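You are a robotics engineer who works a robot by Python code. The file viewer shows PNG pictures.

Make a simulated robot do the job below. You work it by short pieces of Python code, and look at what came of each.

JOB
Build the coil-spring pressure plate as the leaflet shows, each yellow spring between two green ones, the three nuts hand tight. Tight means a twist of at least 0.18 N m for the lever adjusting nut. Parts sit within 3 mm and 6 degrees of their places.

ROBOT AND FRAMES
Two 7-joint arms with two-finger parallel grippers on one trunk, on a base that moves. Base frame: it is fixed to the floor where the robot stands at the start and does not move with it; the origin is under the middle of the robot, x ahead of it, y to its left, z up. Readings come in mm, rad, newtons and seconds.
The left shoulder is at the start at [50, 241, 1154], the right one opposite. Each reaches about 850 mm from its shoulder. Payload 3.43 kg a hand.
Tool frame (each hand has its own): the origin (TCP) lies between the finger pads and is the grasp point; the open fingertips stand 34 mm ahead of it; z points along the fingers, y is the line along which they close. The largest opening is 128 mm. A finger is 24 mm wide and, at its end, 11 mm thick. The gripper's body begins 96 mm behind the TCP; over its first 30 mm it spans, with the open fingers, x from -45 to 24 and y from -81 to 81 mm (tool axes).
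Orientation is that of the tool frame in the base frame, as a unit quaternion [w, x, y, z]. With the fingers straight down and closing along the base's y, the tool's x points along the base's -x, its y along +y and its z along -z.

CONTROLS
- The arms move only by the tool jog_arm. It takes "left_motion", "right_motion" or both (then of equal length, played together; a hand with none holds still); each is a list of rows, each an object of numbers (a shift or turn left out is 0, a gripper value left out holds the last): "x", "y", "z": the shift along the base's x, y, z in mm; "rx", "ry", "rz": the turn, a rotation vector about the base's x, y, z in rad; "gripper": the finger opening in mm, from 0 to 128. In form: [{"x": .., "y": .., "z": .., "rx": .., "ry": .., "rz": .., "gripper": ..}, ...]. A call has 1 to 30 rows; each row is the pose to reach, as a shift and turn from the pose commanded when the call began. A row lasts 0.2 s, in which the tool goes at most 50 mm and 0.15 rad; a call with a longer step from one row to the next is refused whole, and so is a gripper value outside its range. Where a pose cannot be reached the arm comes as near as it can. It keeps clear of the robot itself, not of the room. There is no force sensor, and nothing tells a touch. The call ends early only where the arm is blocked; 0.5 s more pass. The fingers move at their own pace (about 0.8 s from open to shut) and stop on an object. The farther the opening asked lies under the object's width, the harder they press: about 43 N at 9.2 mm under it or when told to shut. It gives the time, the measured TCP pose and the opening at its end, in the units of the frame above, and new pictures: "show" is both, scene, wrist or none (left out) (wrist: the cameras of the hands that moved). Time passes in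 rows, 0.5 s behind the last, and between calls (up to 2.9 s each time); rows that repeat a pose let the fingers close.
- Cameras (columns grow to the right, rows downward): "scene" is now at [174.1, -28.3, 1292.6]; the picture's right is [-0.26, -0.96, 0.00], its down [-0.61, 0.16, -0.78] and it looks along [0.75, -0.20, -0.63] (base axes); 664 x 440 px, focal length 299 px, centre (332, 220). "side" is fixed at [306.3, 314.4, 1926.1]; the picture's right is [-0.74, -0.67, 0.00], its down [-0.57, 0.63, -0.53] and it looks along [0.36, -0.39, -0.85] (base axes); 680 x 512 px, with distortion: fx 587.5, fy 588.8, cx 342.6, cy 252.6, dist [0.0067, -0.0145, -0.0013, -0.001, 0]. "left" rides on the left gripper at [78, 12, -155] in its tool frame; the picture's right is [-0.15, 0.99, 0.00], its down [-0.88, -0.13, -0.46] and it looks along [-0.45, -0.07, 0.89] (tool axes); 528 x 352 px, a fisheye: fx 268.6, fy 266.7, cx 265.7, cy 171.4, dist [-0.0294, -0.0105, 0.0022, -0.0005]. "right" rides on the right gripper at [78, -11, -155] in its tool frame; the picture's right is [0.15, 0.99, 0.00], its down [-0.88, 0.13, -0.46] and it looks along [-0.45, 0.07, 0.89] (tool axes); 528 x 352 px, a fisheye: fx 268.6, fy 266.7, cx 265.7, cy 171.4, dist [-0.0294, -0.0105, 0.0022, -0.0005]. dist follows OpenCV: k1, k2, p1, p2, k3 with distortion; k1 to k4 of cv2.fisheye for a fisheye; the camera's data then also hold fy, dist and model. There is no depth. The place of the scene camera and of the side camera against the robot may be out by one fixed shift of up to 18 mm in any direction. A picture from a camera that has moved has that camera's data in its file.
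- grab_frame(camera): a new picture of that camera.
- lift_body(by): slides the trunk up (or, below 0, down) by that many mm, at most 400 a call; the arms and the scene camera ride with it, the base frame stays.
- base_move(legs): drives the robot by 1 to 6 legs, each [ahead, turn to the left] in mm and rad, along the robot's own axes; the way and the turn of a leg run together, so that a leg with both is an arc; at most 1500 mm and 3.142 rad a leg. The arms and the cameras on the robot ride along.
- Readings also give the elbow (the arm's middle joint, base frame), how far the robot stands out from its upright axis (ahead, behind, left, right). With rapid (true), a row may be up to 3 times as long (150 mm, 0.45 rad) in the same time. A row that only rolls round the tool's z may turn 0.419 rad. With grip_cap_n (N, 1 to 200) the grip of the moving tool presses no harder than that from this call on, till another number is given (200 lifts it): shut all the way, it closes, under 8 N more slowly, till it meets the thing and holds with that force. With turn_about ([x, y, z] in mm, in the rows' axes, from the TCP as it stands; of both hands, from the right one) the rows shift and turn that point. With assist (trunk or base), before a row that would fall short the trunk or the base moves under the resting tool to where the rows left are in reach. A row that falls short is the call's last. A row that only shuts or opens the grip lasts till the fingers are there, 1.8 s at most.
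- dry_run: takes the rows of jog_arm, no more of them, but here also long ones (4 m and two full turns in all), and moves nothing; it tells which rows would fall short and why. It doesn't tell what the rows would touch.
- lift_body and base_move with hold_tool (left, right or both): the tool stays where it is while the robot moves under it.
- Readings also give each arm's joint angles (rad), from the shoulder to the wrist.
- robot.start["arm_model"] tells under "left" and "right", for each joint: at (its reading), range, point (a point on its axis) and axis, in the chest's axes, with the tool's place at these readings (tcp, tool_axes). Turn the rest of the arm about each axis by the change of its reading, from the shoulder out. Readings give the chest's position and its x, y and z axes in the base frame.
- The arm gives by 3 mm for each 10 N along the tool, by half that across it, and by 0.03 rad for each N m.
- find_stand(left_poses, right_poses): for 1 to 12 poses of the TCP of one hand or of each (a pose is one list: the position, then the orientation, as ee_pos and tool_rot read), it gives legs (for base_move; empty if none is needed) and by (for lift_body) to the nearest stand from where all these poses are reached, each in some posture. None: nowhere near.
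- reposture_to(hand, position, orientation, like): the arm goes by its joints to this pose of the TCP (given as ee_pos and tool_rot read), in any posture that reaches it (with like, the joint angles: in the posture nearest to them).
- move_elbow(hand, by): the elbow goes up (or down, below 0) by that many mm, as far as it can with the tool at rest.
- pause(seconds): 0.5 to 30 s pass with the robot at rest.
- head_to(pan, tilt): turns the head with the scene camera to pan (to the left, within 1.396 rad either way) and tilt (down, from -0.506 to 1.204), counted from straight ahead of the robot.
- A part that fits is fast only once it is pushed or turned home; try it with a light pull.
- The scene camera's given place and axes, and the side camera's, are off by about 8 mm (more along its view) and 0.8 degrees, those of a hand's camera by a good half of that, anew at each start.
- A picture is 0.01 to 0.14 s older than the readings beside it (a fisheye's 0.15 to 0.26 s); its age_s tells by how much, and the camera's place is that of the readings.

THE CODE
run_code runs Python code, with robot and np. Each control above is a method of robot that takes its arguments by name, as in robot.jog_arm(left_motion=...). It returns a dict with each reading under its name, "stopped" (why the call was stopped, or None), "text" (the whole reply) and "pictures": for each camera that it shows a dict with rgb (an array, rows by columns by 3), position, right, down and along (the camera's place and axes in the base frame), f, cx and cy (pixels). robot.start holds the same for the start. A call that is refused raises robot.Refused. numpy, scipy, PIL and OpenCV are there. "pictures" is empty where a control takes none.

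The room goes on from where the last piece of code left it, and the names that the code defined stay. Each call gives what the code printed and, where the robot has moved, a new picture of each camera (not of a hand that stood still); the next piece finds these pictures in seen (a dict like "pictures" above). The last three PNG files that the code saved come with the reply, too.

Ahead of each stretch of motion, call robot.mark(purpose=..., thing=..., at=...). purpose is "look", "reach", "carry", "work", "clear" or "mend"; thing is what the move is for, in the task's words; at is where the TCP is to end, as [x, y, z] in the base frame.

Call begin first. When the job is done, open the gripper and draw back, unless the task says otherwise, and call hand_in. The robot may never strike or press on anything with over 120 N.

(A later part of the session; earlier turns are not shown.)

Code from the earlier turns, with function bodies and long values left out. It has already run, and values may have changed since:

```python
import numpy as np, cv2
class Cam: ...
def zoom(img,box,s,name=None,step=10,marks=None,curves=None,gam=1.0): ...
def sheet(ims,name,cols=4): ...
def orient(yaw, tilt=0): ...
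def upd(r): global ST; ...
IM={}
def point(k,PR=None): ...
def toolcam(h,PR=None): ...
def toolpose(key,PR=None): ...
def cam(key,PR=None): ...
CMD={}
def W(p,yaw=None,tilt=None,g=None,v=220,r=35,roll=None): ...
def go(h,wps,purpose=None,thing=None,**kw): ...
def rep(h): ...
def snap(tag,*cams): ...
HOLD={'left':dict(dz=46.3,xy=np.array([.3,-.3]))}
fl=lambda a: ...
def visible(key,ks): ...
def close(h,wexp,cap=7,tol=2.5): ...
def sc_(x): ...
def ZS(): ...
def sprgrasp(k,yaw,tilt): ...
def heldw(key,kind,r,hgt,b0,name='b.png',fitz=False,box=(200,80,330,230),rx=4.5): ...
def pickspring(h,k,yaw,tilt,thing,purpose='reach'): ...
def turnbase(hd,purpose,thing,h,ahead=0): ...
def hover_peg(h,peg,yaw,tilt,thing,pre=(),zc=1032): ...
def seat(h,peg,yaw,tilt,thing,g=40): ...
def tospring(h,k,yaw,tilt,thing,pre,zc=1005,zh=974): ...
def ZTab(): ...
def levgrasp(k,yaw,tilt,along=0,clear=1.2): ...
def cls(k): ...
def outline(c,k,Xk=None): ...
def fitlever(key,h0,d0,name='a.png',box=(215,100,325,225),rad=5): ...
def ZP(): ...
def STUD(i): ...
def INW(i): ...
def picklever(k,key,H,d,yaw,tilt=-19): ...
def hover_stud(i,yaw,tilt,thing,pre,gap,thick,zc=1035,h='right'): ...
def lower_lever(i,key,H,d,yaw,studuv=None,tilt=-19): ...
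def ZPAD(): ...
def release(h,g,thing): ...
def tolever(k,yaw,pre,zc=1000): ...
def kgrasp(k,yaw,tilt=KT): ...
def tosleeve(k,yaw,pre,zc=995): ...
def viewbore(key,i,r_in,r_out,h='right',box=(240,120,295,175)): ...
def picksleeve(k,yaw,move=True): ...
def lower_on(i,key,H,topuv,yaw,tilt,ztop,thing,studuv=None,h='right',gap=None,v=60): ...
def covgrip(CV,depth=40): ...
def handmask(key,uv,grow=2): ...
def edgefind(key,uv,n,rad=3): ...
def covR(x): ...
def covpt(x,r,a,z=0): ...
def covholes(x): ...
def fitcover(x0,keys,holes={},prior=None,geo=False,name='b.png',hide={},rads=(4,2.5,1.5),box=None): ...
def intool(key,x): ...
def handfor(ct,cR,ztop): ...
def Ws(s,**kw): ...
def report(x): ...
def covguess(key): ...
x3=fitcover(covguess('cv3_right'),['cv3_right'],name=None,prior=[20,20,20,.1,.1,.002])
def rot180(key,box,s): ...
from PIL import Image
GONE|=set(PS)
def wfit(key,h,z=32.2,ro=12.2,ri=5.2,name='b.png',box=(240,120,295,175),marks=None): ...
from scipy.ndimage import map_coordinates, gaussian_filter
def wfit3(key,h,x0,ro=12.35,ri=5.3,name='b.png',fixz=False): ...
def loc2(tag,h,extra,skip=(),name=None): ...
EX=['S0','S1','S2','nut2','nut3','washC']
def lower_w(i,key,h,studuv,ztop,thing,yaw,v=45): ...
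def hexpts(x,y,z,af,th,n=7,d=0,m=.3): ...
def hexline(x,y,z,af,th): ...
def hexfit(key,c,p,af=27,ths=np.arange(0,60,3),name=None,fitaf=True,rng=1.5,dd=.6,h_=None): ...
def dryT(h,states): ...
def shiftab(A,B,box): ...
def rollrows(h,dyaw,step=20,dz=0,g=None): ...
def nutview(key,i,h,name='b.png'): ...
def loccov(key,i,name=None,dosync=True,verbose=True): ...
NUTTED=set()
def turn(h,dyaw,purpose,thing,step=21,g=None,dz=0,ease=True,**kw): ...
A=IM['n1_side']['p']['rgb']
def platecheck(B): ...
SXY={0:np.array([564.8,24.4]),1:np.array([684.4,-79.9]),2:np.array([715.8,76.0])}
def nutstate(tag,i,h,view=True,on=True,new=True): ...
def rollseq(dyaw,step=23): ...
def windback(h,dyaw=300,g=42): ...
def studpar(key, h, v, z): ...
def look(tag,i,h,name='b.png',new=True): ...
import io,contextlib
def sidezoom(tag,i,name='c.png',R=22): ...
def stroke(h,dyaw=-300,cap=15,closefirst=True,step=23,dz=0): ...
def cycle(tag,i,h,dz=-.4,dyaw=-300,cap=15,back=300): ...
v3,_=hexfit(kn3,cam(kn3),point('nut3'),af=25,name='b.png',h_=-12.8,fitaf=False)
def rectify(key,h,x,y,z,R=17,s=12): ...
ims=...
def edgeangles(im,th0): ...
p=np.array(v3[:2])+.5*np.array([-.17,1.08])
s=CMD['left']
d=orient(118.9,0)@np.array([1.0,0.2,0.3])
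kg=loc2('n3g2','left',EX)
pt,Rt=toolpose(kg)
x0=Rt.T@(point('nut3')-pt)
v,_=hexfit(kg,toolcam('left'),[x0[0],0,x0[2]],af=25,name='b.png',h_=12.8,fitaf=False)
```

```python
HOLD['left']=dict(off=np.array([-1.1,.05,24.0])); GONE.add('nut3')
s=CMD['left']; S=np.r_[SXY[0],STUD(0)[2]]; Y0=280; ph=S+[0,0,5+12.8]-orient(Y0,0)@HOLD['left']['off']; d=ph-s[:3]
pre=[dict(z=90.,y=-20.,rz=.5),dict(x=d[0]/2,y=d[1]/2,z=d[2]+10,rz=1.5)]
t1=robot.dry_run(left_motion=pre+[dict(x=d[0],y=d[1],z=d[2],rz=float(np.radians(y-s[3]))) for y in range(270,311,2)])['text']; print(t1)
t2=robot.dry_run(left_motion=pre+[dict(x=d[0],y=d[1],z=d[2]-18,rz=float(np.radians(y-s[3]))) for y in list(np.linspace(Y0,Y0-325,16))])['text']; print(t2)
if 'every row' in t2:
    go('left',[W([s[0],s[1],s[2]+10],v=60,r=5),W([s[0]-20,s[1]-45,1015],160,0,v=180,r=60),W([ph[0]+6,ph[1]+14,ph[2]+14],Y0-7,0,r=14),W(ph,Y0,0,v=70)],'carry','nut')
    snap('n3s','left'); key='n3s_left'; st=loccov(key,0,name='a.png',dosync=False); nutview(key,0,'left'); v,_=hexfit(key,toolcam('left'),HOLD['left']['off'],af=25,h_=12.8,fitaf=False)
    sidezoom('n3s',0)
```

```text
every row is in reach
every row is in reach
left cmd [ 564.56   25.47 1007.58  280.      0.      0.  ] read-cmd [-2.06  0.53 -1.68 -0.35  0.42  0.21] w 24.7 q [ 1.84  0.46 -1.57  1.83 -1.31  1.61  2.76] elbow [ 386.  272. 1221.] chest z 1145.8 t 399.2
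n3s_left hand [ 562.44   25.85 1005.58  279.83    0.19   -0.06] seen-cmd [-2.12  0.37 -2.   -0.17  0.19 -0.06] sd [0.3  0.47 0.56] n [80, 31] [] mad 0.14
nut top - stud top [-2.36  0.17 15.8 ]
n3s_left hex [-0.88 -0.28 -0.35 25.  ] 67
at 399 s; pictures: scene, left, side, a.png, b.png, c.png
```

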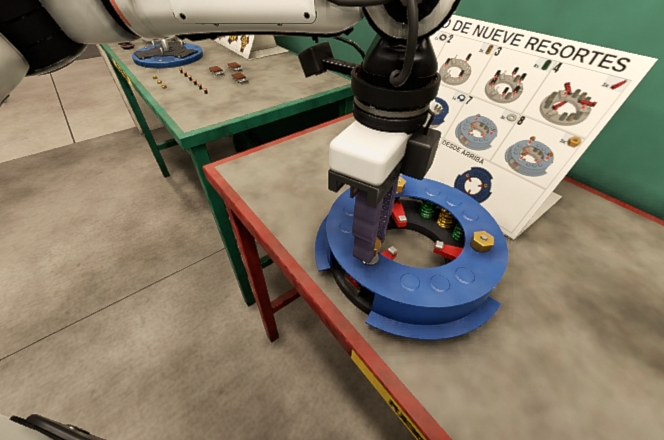

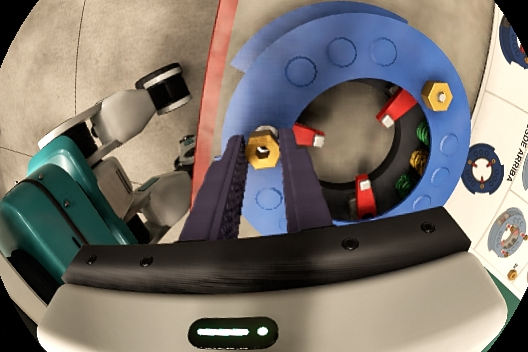

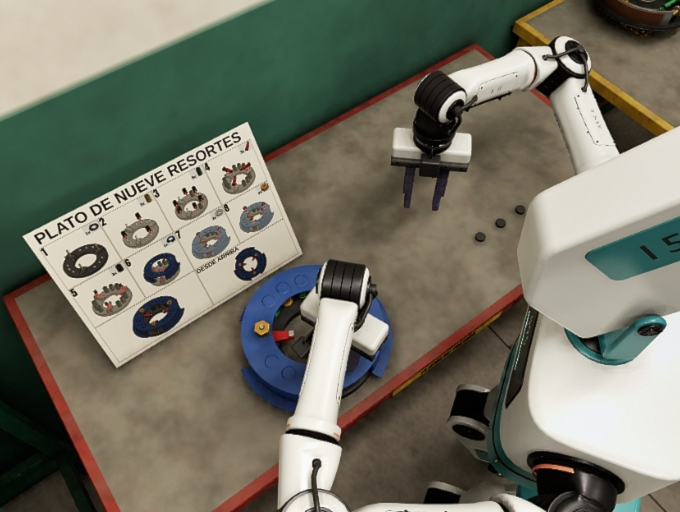

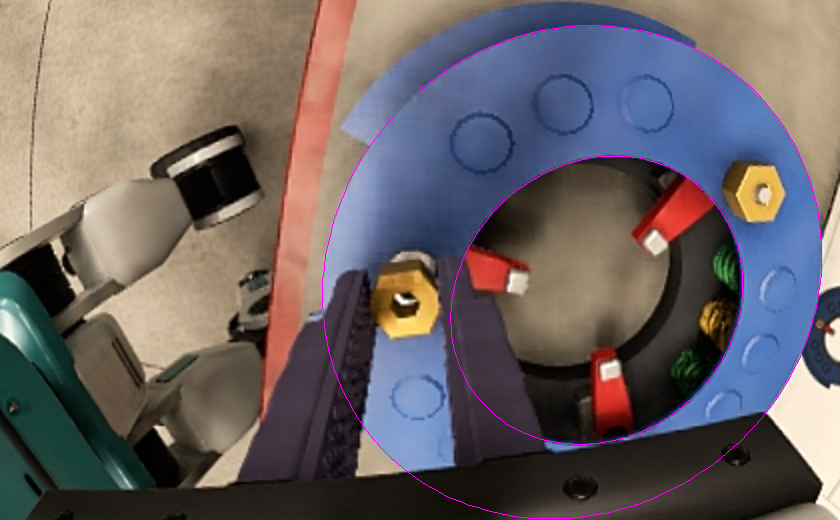

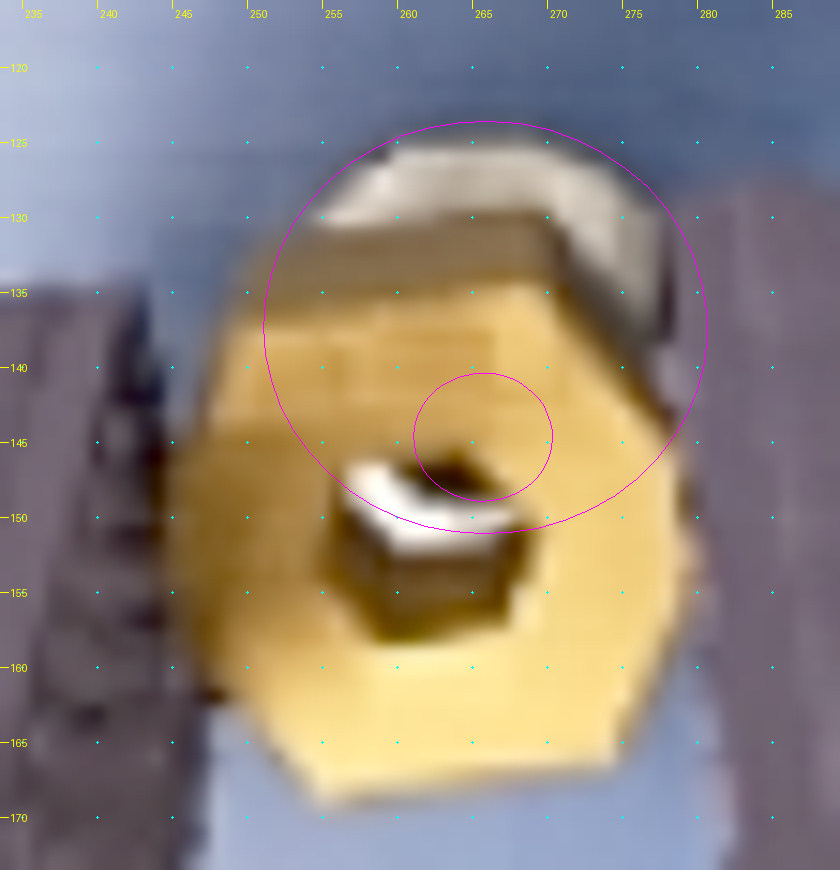

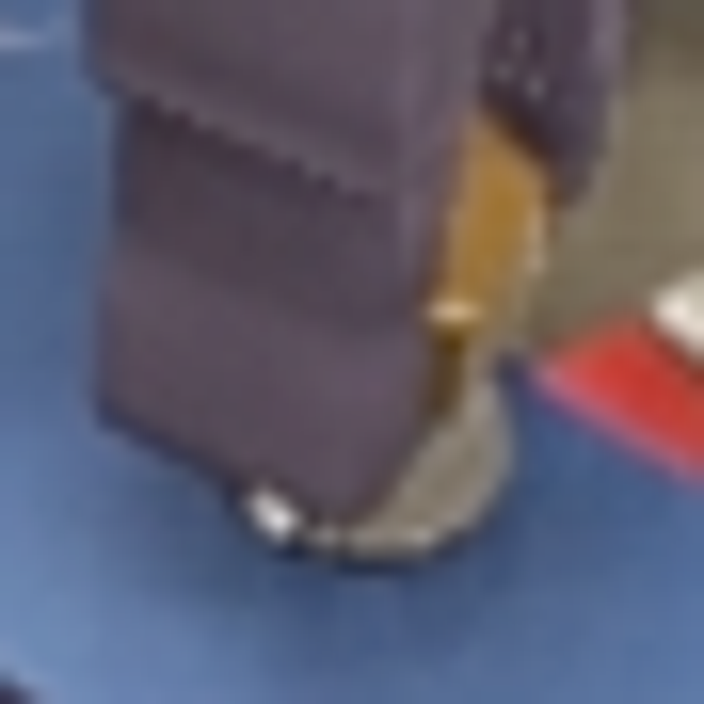

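```python
HOLD['left']['off']=np.array([-.9,-.1,24.0])
s=CMD['left'].copy()
go('left',[W([s[0]+1.2,s[1]-.4,s[2]-.8],v=8,r=.3),W([s[0]+1.2,s[1]-.4,s[2]-8],v=15)],'carry','nut')
snap('n3d','left'); key='n3d_left'; st=loccov(key,0,dosync=False); nutview(key,0,'left'); v,_=hexfit(key,toolcam('left'),HOLD['left']['off'],af=25,h_=12.8,fitaf=False)
```

```text
left cmd [565.76  25.07 999.58 280.     0.     0.  ] read-cmd [-1.66  1.13 -0.78 -0.18  0.25  0.06] w 24.7 q [ 1.82  0.45 -1.58  1.83 -1.32  1.6   2.76] elbow [ 390.  272. 1219.] chest z 1145.8 t 400.4
n3d_left hand [563.86  25.42 997.88 279.74   0.26   0.14] seen-cmd [-1.9   0.34 -1.7  -0.26  0.26  0.14] sd [0.23 0.41 0.49] n [79, 31] [] mad 0.16
nut top - stud top [-1.04 -0.11  8.1 ]
n3d_left hex [-0.86 -0.24 -0.58 25.  ] 71
at 400 s; pictures: scene, left, side, b.png
```

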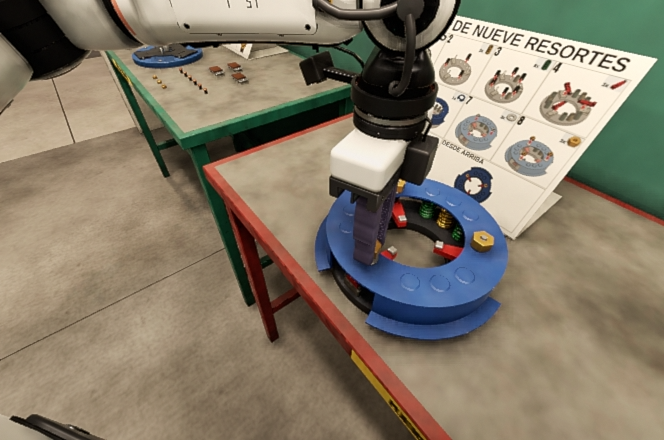

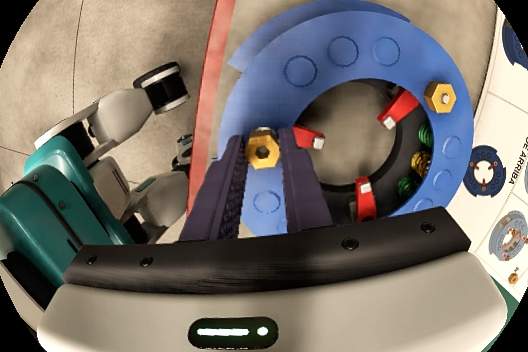

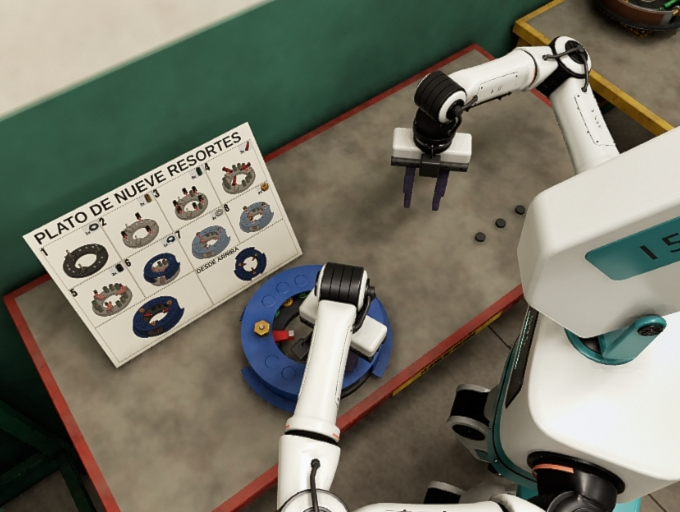

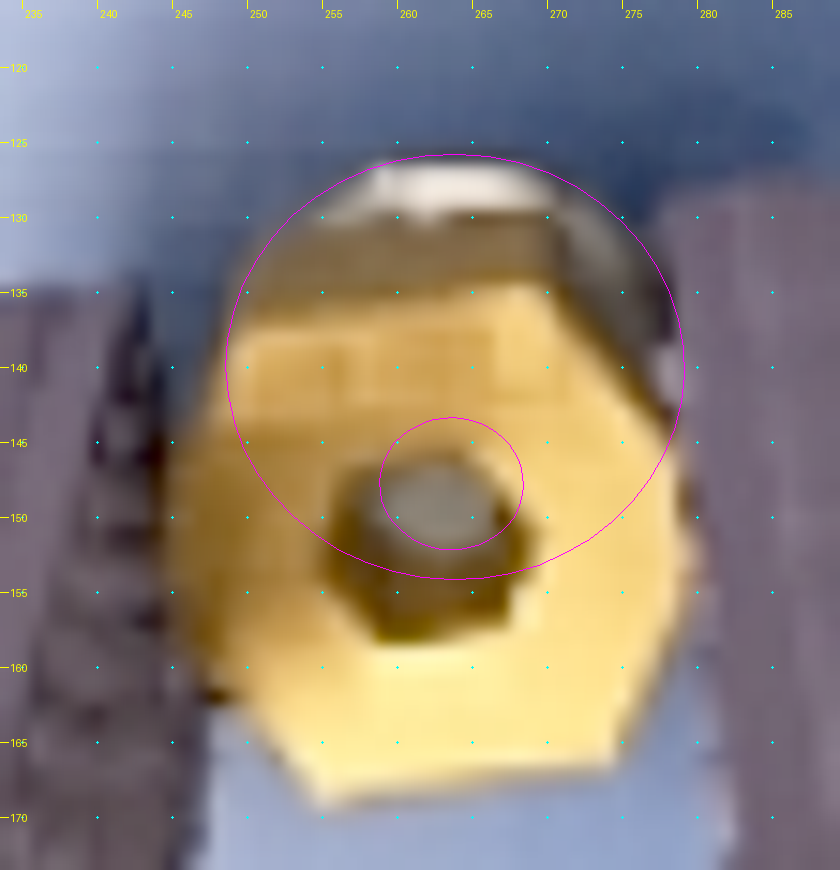

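```python
s=CMD['left'].copy()
go('left',[W([s[0]+.4,s[1]-.8,s[2]-8.2],v=15)],'carry','nut')
v,st=look('n3e',0,'left','a.png'); zt=st[2]-HOLD['left']['off'][2]; print('nut top z',zt,'room angle',(st[3]+180-v[2])%60)
if 967.3<zt<970.5:
    stroke('left',-325,closefirst=False,dz=-.6); v,st=look('n3t1',0,'left'); print('nut top z',st[2]-HOLD['left']['off'][2])
snap('n3t1','side'); B=IM['n3t1_side']['p']['rgb']; print([(nm,np.round(shiftab(A,B,box)[0],2).tolist()) for nm,box in (('lever2',(274,326,290,345)),('dimples',(262,275,295,308)))])
```

```text
left cmd [566.16  24.27 991.38 280.     0.     0.  ] read-cmd [-1.16  1.93  1.52 -0.18  0.16 -0.01] w 25.0 q [ 1.81  0.45 -1.59  1.83 -1.33  1.59  2.76] elbow [ 391.  269. 1216.] chest z 1146.0 t 401.2
n3e_left nut in tool [-0.77 -0.36 -0.71] hand [564.4   25.35 992.51 279.39] nut top above stud top (dz,dy,score) (2.3, 0.4, 59)
nut top z 968.5108037812811 room angle 40.09332730442338
left cmd [566.16  24.27 990.78 -45.     0.     0.  ] read-cmd [-1.66 -1.07  0.32 -0.18  0.19 -0.17] w 25.0 q [ 1.64  0.44 -1.4   1.83 -1.46  1.75 -2.88] elbow [ 400.  270. 1172.] chest z 1149.6 t 404.8
n3t1_left nut in tool [-0.81 -0.12 -1.38] hand [564.23  25.04 991.   -39.94] nut top above stud top (dz,dy,score) (1.3, 0.2, 52)
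nut top z 966.9992285587425
[('lever2', [-0.23, -0.08]), ('dimples', [-0.06, 0.1])]
at 405 s; pictures: scene, left, side, a.png, b.png
```

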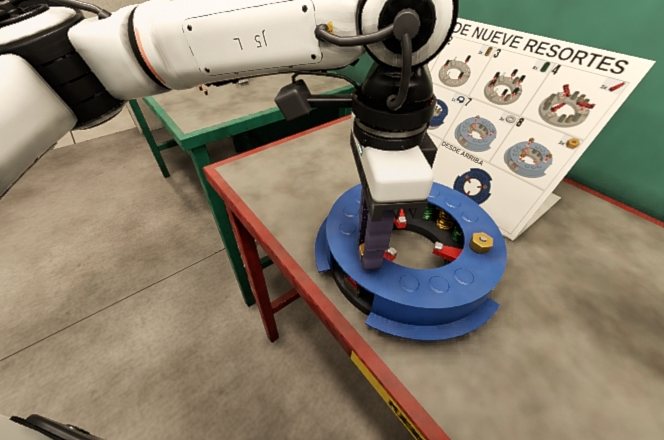

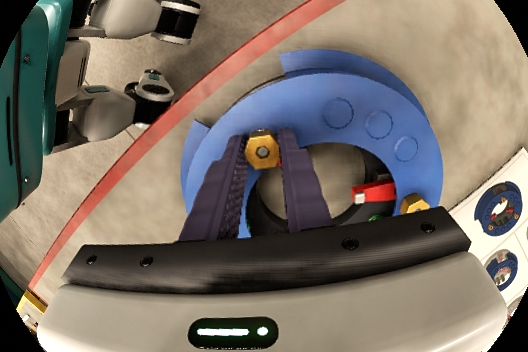

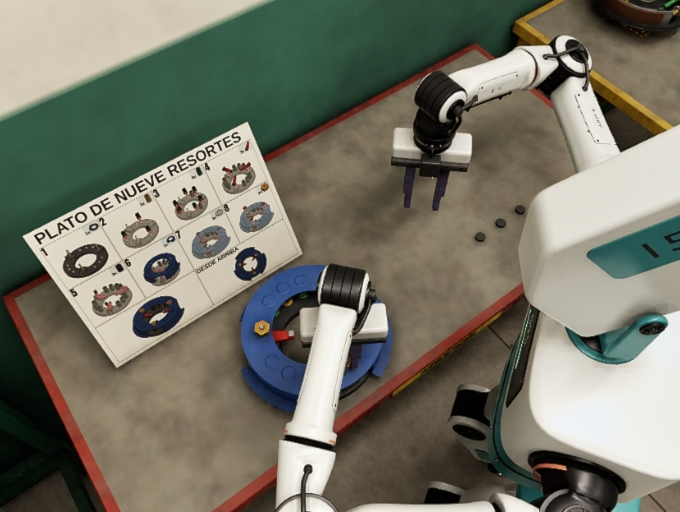

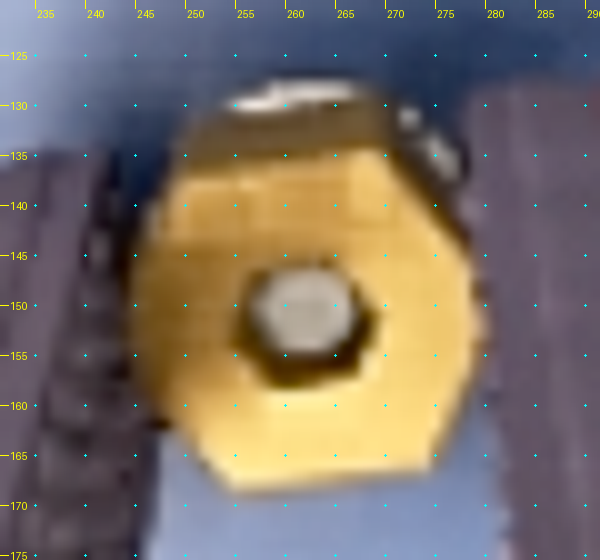

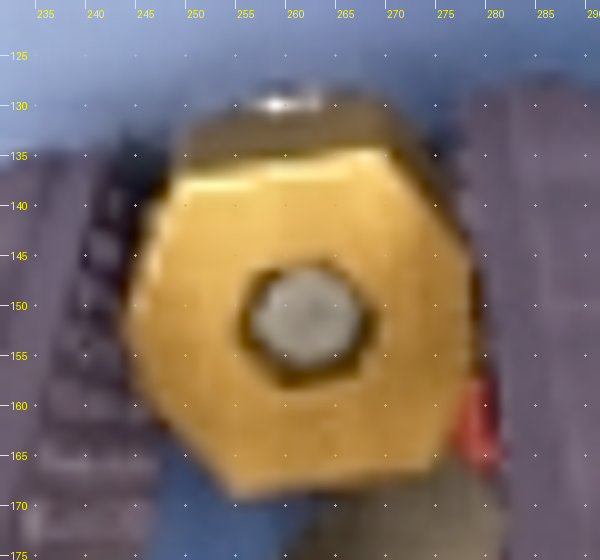

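```python
HOLD['left']['off']=np.array([0,0,23.0])
for j in(2,3,4):
    if not cycle('n3c%d'%j,0,'left',dz=-1.0): break
```

```text
left cmd [566.16  24.27 990.78 255.     0.     0.  ] read-cmd [-1.86 -0.07 -1.18 -0.12  0.35  0.45] w 41.9 q [ 1.89  0.45 -1.68  1.83 -1.29  1.52  2.31] elbow [ 385.  271. 1234.] chest z 1145.2 t 408.8
n3c2w_left nut in tool [-1.08 -0.66 54.48] hand [564.62  25.3  988.35 248.59] nut top above stud top (dz,dy,score) (1.8, 0.0, 67)
left cmd [566.16  24.27 989.78 -45.     0.     0.  ] read-cmd [-1.66  0.73 -1.78 -0.03  0.34  0.39] w 24.9 q [ 1.65  0.44 -1.4   1.84 -1.46  1.74 -2.88] elbow [ 397.  272. 1170.] chest z 1145.0 t 413.8
n3c2t_left nut in tool [-0.88 -0.2   0.25] hand [564.47  25.08 987.39 -42.33] nut top above stud top (dz,dy,score) (0.2, 0.0, 63)
free
left cmd [566.16  24.27 989.78 255.     0.     0.  ] read-cmd [-1.26  0.73 -1.78 -0.11  0.23  0.11] w 41.6 q [ 1.88  0.45 -1.68  1.83 -1.29  1.52  2.31] elbow [ 386.  271. 1231.] chest z 1147.6 t 417.9
n3c3w_left nut in tool [-1.99 -0.79 -0.21] hand [565.19  26.14 986.89 253.16] nut top above stud top (dz,dy,score) (1.4, -0.2, 70)
left cmd [566.16  24.27 988.78 -45.     0.     0.  ] read-cmd [-1.46  1.43 -2.28 -0.43  0.12  0.3 ] w 24.9 q [ 1.64  0.44 -1.41  1.84 -1.46  1.74 -2.88] elbow [ 399.  272. 1174.] chest z 1147.8 t 423.1
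n3c3t_left nut in tool [-0.85 -0.27 -0.16] hand [564.87  25.11 985.34 -45.7 ] nut top above stud top (dz,dy,score) (-1.0, 0.0, 68)
free
left cmd [566.16  24.27 988.78 255.     0.     0.  ] read-cmd [-2.16  0.63 -1.78 -0.11  0.12  0.34] w 41.8 q [ 1.89  0.45 -1.68  1.84 -1.29  1.52  2.31] elbow [ 387.  269. 1229.] chest z 1145.2 t 427.2
n3c4w_left nut in tool [-1.3  -0.19 58.16] hand [564.49  25.63 986.97 252.98] nut top above stud top (dz,dy,score) (-0.4, 0.2, 70)
left cmd [566.16  24.27 987.78 -45.     0.     0.  ] read-cmd [-2.56  0.73 -0.78 -0.54  0.26 -0.02] w 24.9 q [ 1.64  0.44 -1.4   1.84 -1.46  1.75 -2.89] elbow [ 400.  274. 1166.] chest z 1145.2 t 432.3
n3c4t_left nut in tool [-1.06 -0.19  0.14] hand [564.17  25.26 985.53 -44.37] nut top above stud top (dz,dy,score) (-1.7, 0.2, 60)
free
at 432 s; pictures: scene, left, side, a.png, b.png
```

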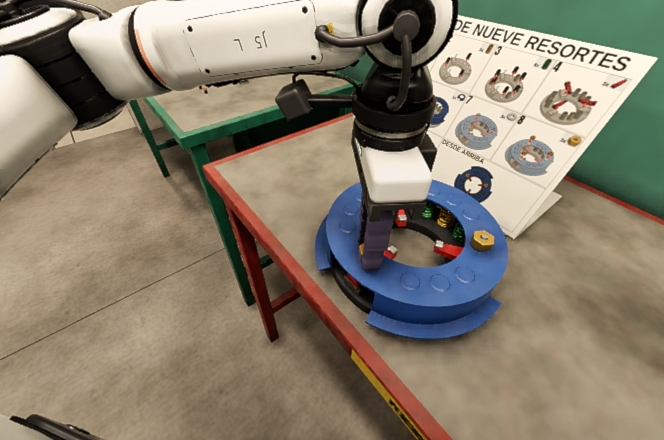

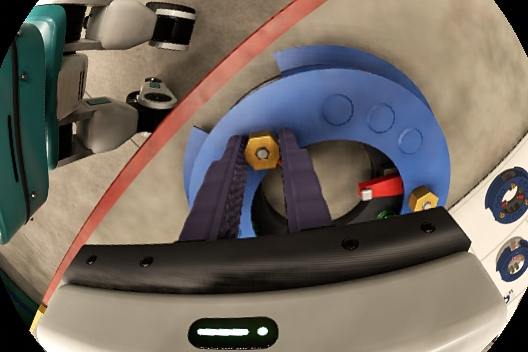

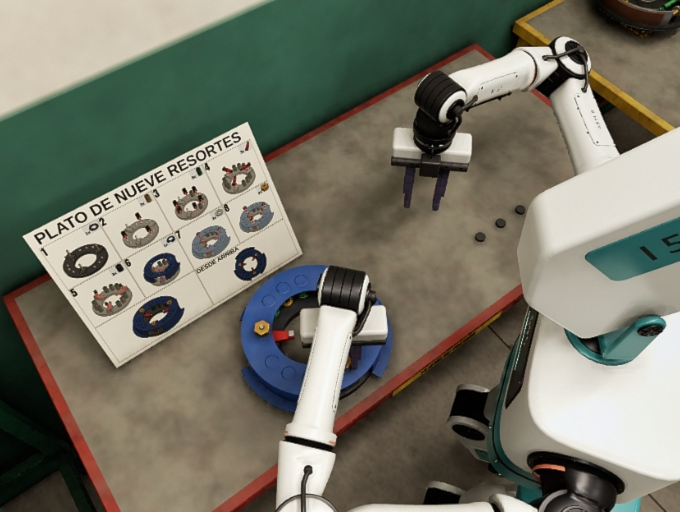

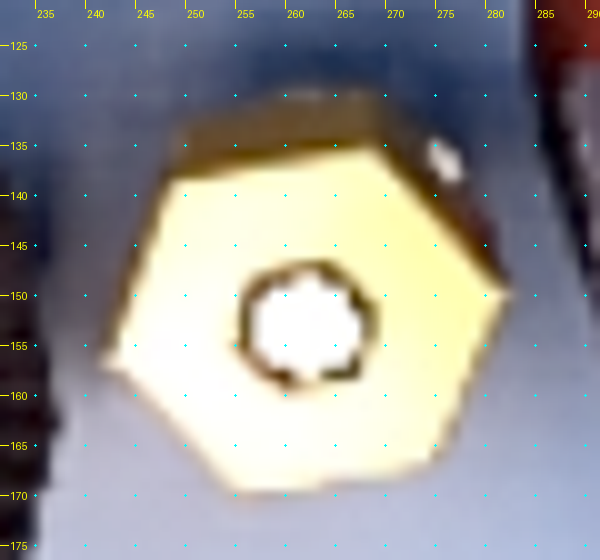

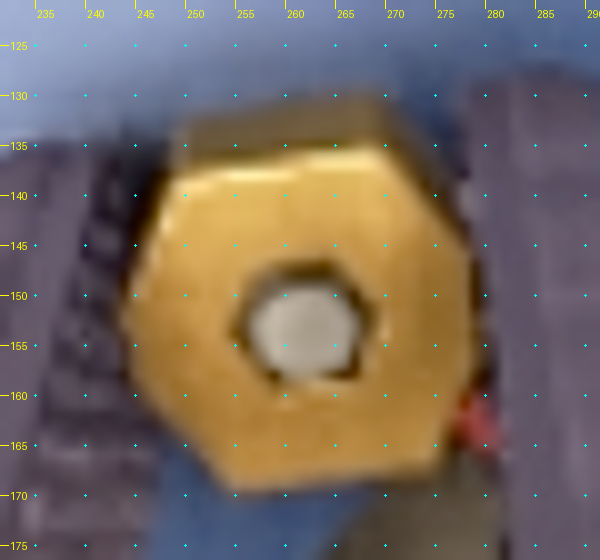

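```python
windback('left'); v,st=look('n3c5w',0,'left','a.png')
assert abs(v[0])<2.8 and abs(v[1])<3.5 and abs((v[2]+30)%60-30)<8
inc=[11]+[23]*8+[19,15,11,8,6,5,4]; tot=np.cumsum(inc); print(tot[-1])
rows=[dict(gripper=0.)]+[dict(rz=float(np.radians(-a))) for a in tot]
assert 'every row' in robot.dry_run(left_motion=rows)['text']
robot.mark(purpose='work',thing='nut',at=fl(CMD['left'][:3]))
r=upd(robot.jog_arm(left_motion=rows,grip_cap_n=30)); CMD['left'][3]-=tot[-1]; rep('left'); print(r['stopped'])
v,st=look('n3t5',0,'left'); print('room',(st[3]+180-v[2])%60)
snap('n3t5','side'); B=IM['n3t5_side']['p']['rgb']; print([(nm,np.round(shiftab(A,B,box)[0],2).tolist()) for nm,box in (('lever2',(274,326,290,345)),('dimples',(262,275,295,308)))])
```

```text
left cmd [566.16  24.27 987.78 255.     0.     0.  ] read-cmd [-0.76  1.03 -1.78 -0.12  0.46  0.22] w 41.7 q [ 1.87  0.45 -1.67  1.83 -1.3   1.52  2.31] elbow [ 387.  268. 1229.] chest z 1145.1 t 436.2
n3c5w_left nut in tool [-0.51 -0.57 58.44] hand [564.71  24.84 985.06 251.99] nut top above stud top (dz,dy,score) (-1.0, -0.4, 70)
263
left cmd [566.16  24.27 987.78  -8.     0.     0.  ] read-cmd [-0.36  1.33 -1.88  0.78  0.22  0.13] w 25.4 q [ 1.65  0.44 -1.42  1.84 -1.46  1.73 -2.22] elbow [ 403.  272. 1172.] chest z 1146.1 t 441.5
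None
n3t5_left nut in tool [ 0.32 -0.04 52.87] hand [565.17  24.25 984.2   -7.05] nut top above stud top (dz,dy,score) (-3.1, 0.0, 61)
room 0.07946313412020345
[('lever2', [-0.22, -0.07]), ('dimples', [-0.13, 0.08])]
at 442 s; pictures: scene, left, side, a.png, b.png
```

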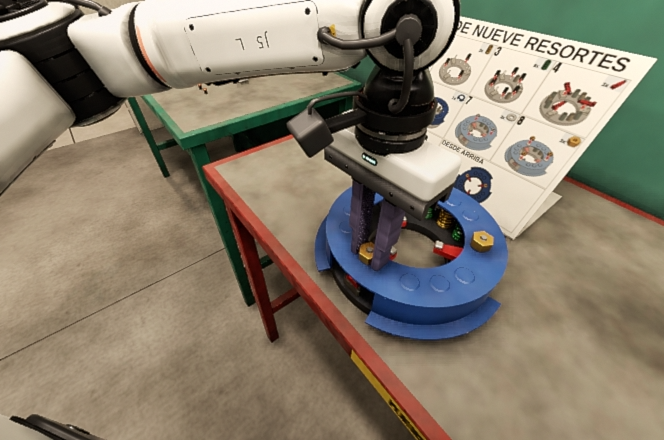

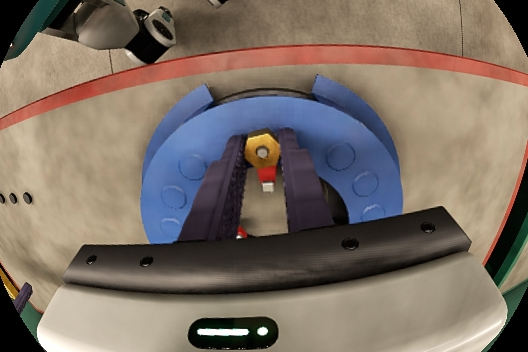

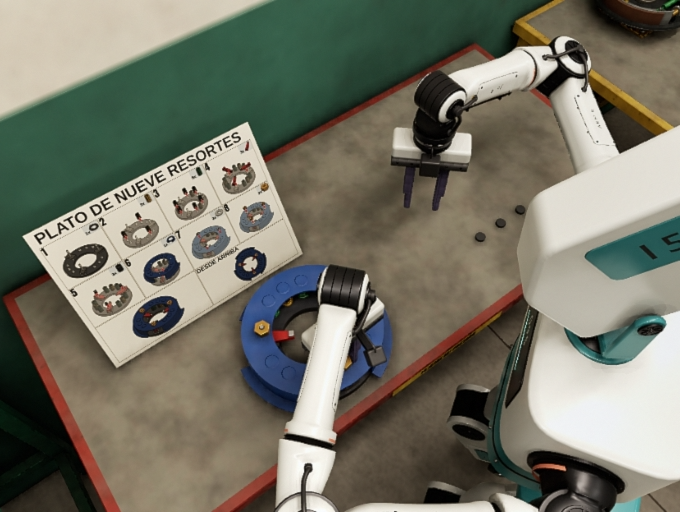

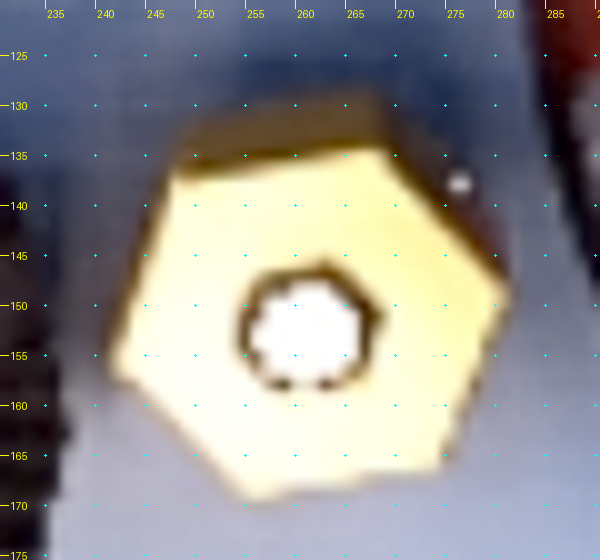

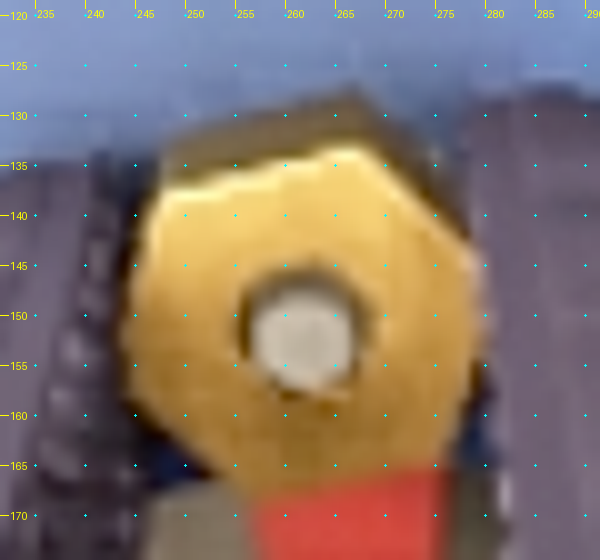

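```python
release('left',44,'nut'); v,st=look('n3r',0,'left','a.png'); print('room',(st[3]+180-v[2])%60)
NUTTED.add('S0'); s=CMD['left']
go('left',[W([s[0],s[1],1040],v=140,r=25),W([560,270,1090],22,0)],'clear','nut')
snap('fin','scene','side','left','right')
c=cam('fin_scene'); u,v_=c.proj([655,7,930]); zoom(IM['fin_scene']['p']['rgb'],(int(u)-110,int(v_)-95,int(u)+110,int(v_)+95),5,'b.png',step=0,gam=.75)
zoom(IM['fin_side']['p']['rgb'],(230,255,405,425),6,'c.png',step=0,gam=.75)
```

```text
left width 43.7 None
n3r_left nut in tool [-0.23 -0.74 53.68] hand [564.59  25.12 986.08  -8.06] nut top above stud top (dz,dy,score) (-2.6, 0.2, 67)
room 58.26591117955334
left cmd [ 560.  270. 1090.   22.    0.    0.] read-cmd [-1.3   0.3  -0.3  -0.32 -0.    0.  ] w 43.7 q [ 1.97  0.85 -1.59  1.49 -1.32  1.87 -2.45] elbow [ 283.  340. 1232.] chest z 1145.2 t 444.5
at 444 s; pictures: scene, left, side, a.png, b.png, c.png
```

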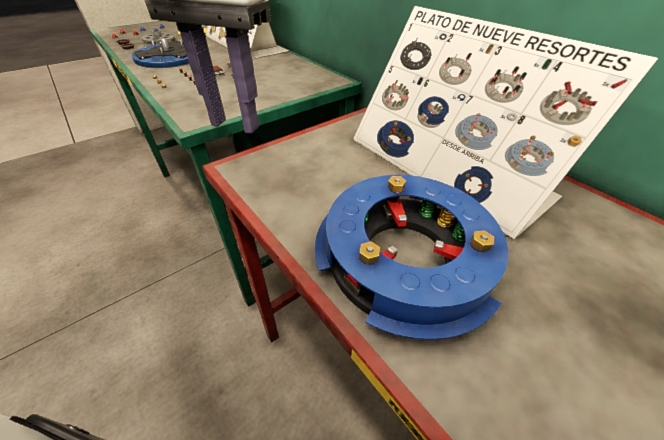

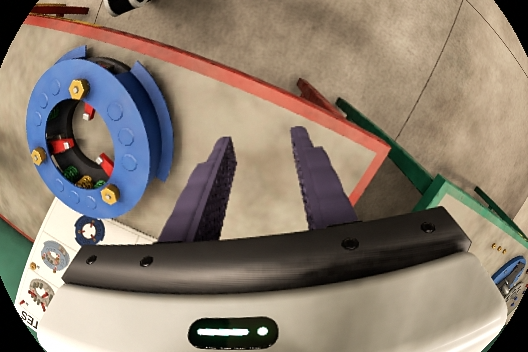

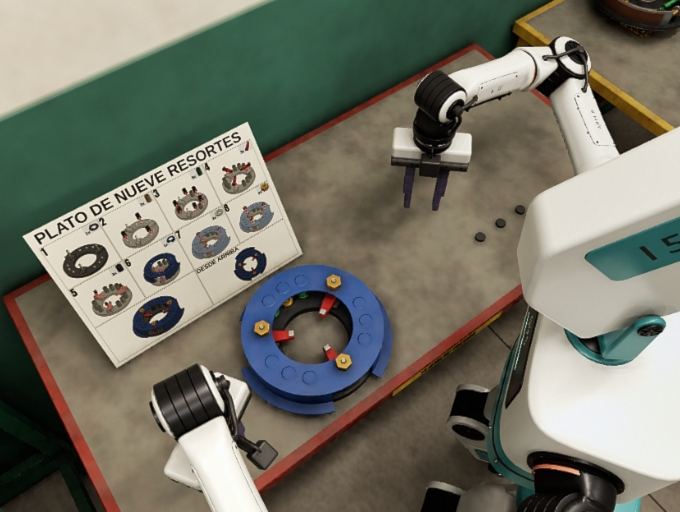

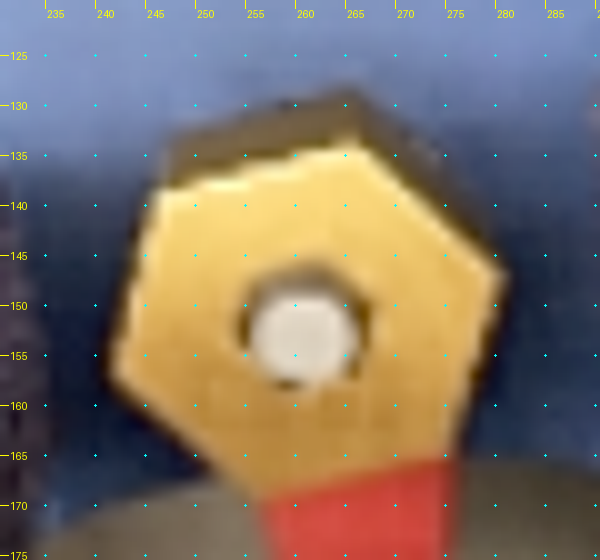

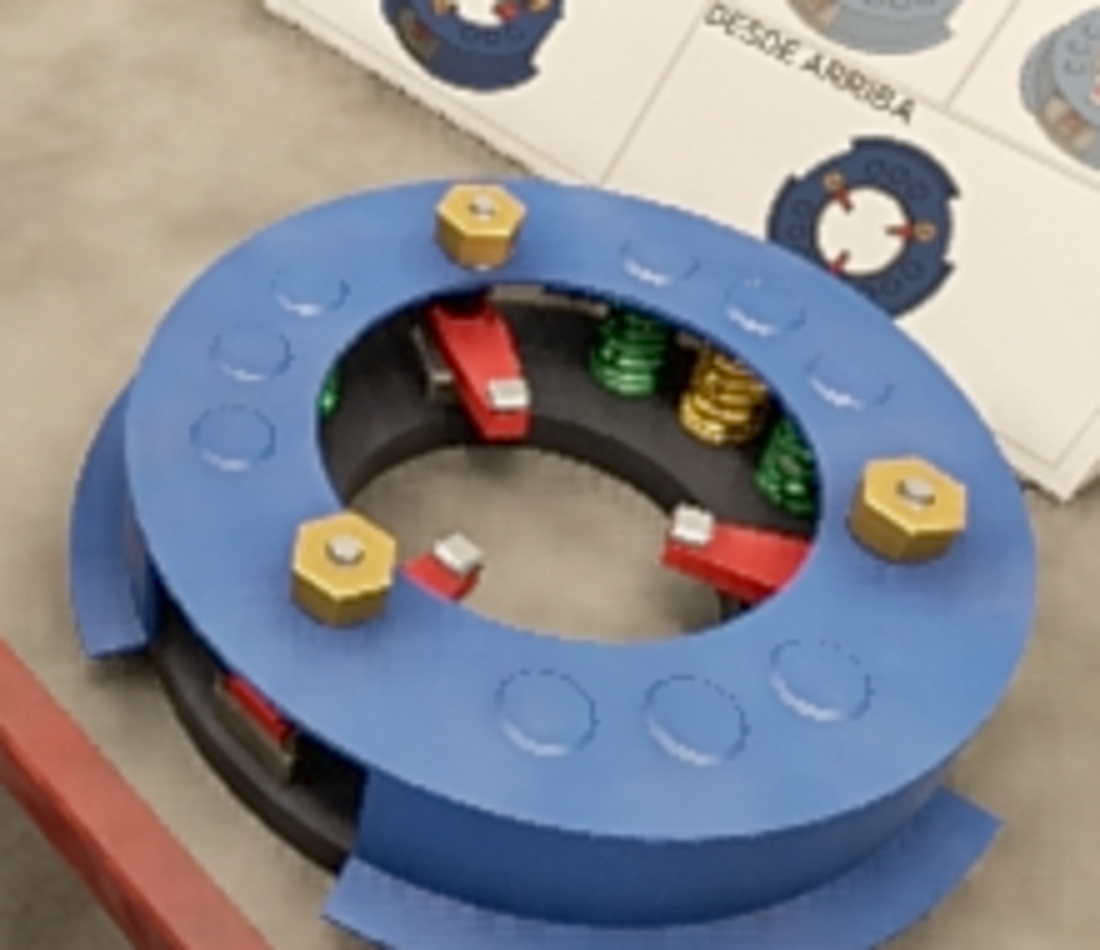

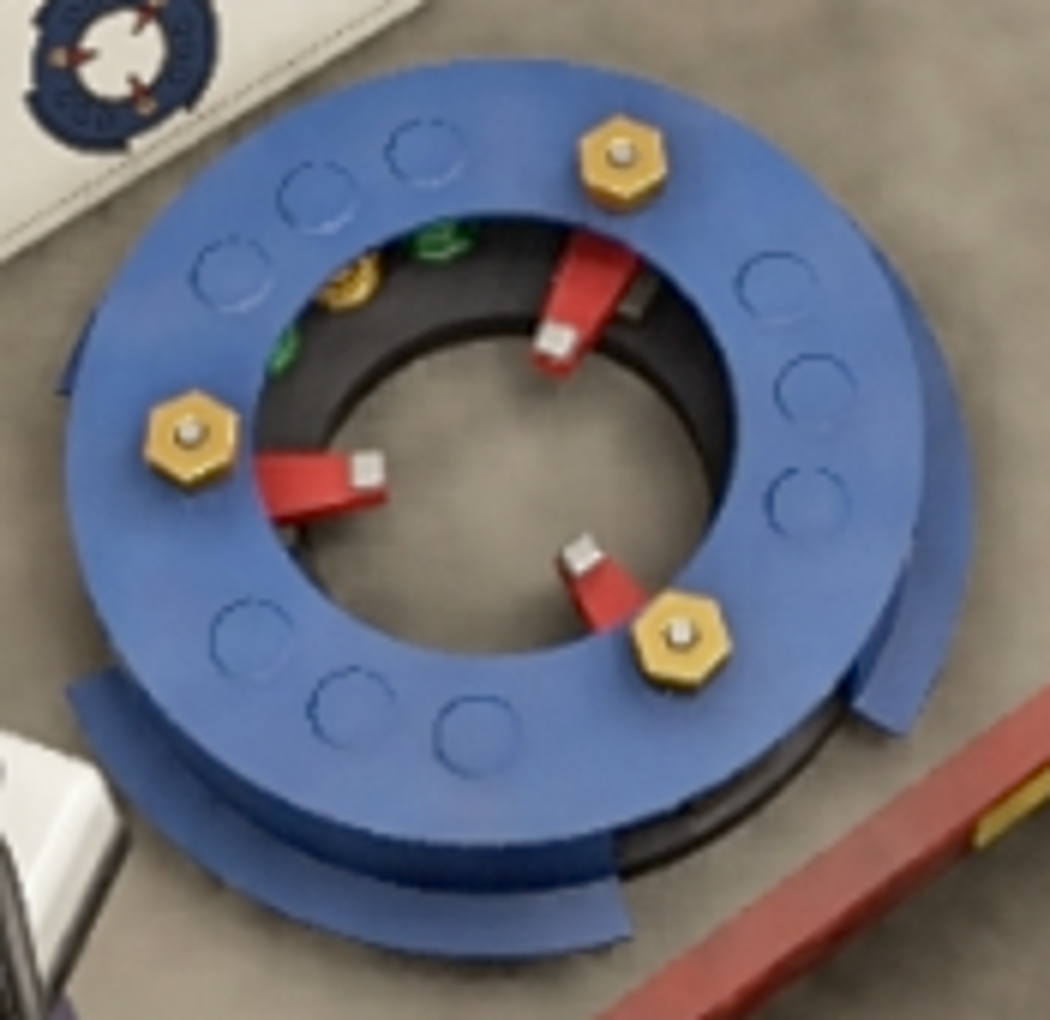

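```python
fitcover(x3,['fin_side','fin_left'],name=None,prior=[20,20,20,.05,.05,.05]); fitcover(x3,['fin_side'],name=None,prior=[20,20,20,.003,.003,.05])
B=IM['fin_side']['p']['rgb']; A0=IM['n0_side']['p']['rgb']
print([(nm,np.round(shiftab(A0,B,box)[0],2).tolist()) for nm,box in (('lever0',(318,340,333,358)),('lever1',(314,295,340,320)),('lever2',(276,326,298,345)),('dimples',(262,352,322,390)),('dimples2',(350,293,378,348)),('discs',(470,215,510,245)),('leaflet',(200,190,290,260)))])
c=cam('fin_scene')
for i in range(3):
    with contextlib.redirect_stdout(io.StringIO()):
        best=max([(np.linalg.norm(np.diff([np.stack([map_coordinates(gaussian_filter(IM['fin_scene']['p']['rgb'][...,j].astype(float),.4),c.proj(hexpts(*SXY[i],z,25,t,d=d))[:,::-1].T,order=1) for j in range(3)],1) for d in(-1,1)],axis=0)[0],axis=1).mean(),z,t) for z in np.arange(958,968,.5) for t in np.arange(0,60,4)])
    print('nut',i,'top z',best[1])
ims=[]
for k_,box in (('n3s_left',(370,100,470,220)),('n2s_left',(75,120,175,240)),('n2c4t_left',(75,30,215,198)),('n2c5t_left',(290,70,420,190)),('n1t1_right',(105,80,235,170)),('n2s_left',(405,95,490,195))):
    ims.append(zoom(IM[k_]['p']['rgb'],box,4,step=0,gam=.5).resize((440,480)))
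sheet(ims,'a.png',3)
```

```text
cover [655.14   8.08 948.53] tilt [ 0.21 -0.09] yaw 169.18 sd [0.2  0.22 0.37] [0.14 0.14 2.88] geo [129.58  73.52] n [('fin_side', 84), ('fin_side', 64), ('fin_left', 89), ('fin_left', 61)] mad 0.2
cover [654.41   8.7  950.15] tilt [ 0.18 -0.31] yaw 168.89 sd [0.49 0.41 1.25] [0.15 0.16 2.86] geo [129.58  73.52] n [('fin_side', 84), ('fin_side', 64)] mad 0.14
[('lever0', [0.04, -0.04]), ('lever1', [0.01, -0.02]), ('lever2', [0.01, 0.01]), ('dimples', [-0.01, 0.0]), ('dimples2', [0.01, -0.01]), ('discs', [0.03, 0.0]), ('leaflet', [-0.0, 0.0])]
nut 0 top z 963.5
nut 1 top z 963.5
nut 2 top z 963.0
at 444 s; pictures: a.png
```

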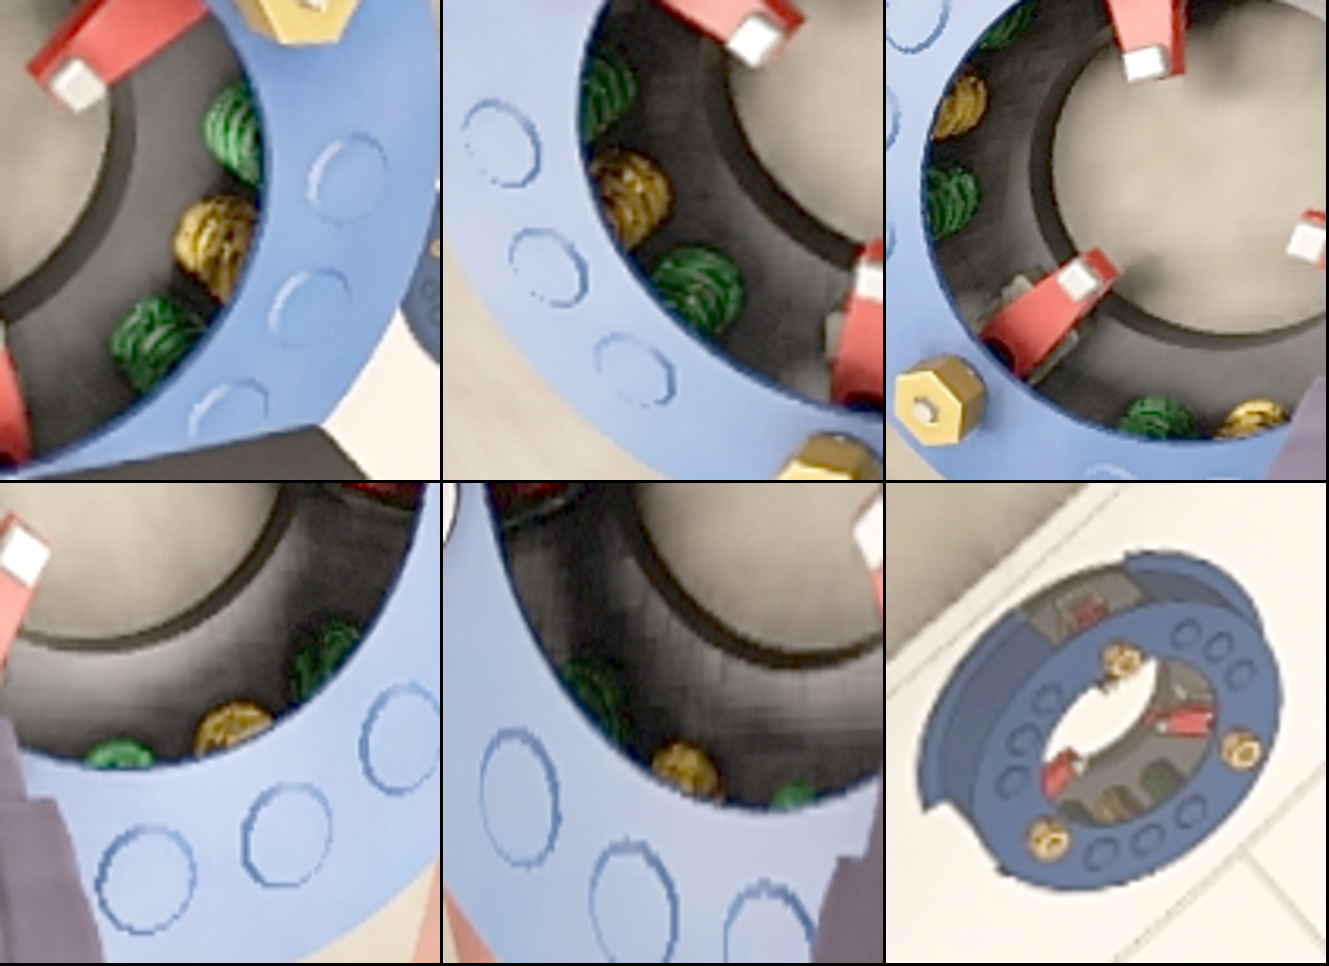

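Request:
hand_in()

```text
Handed in.
```

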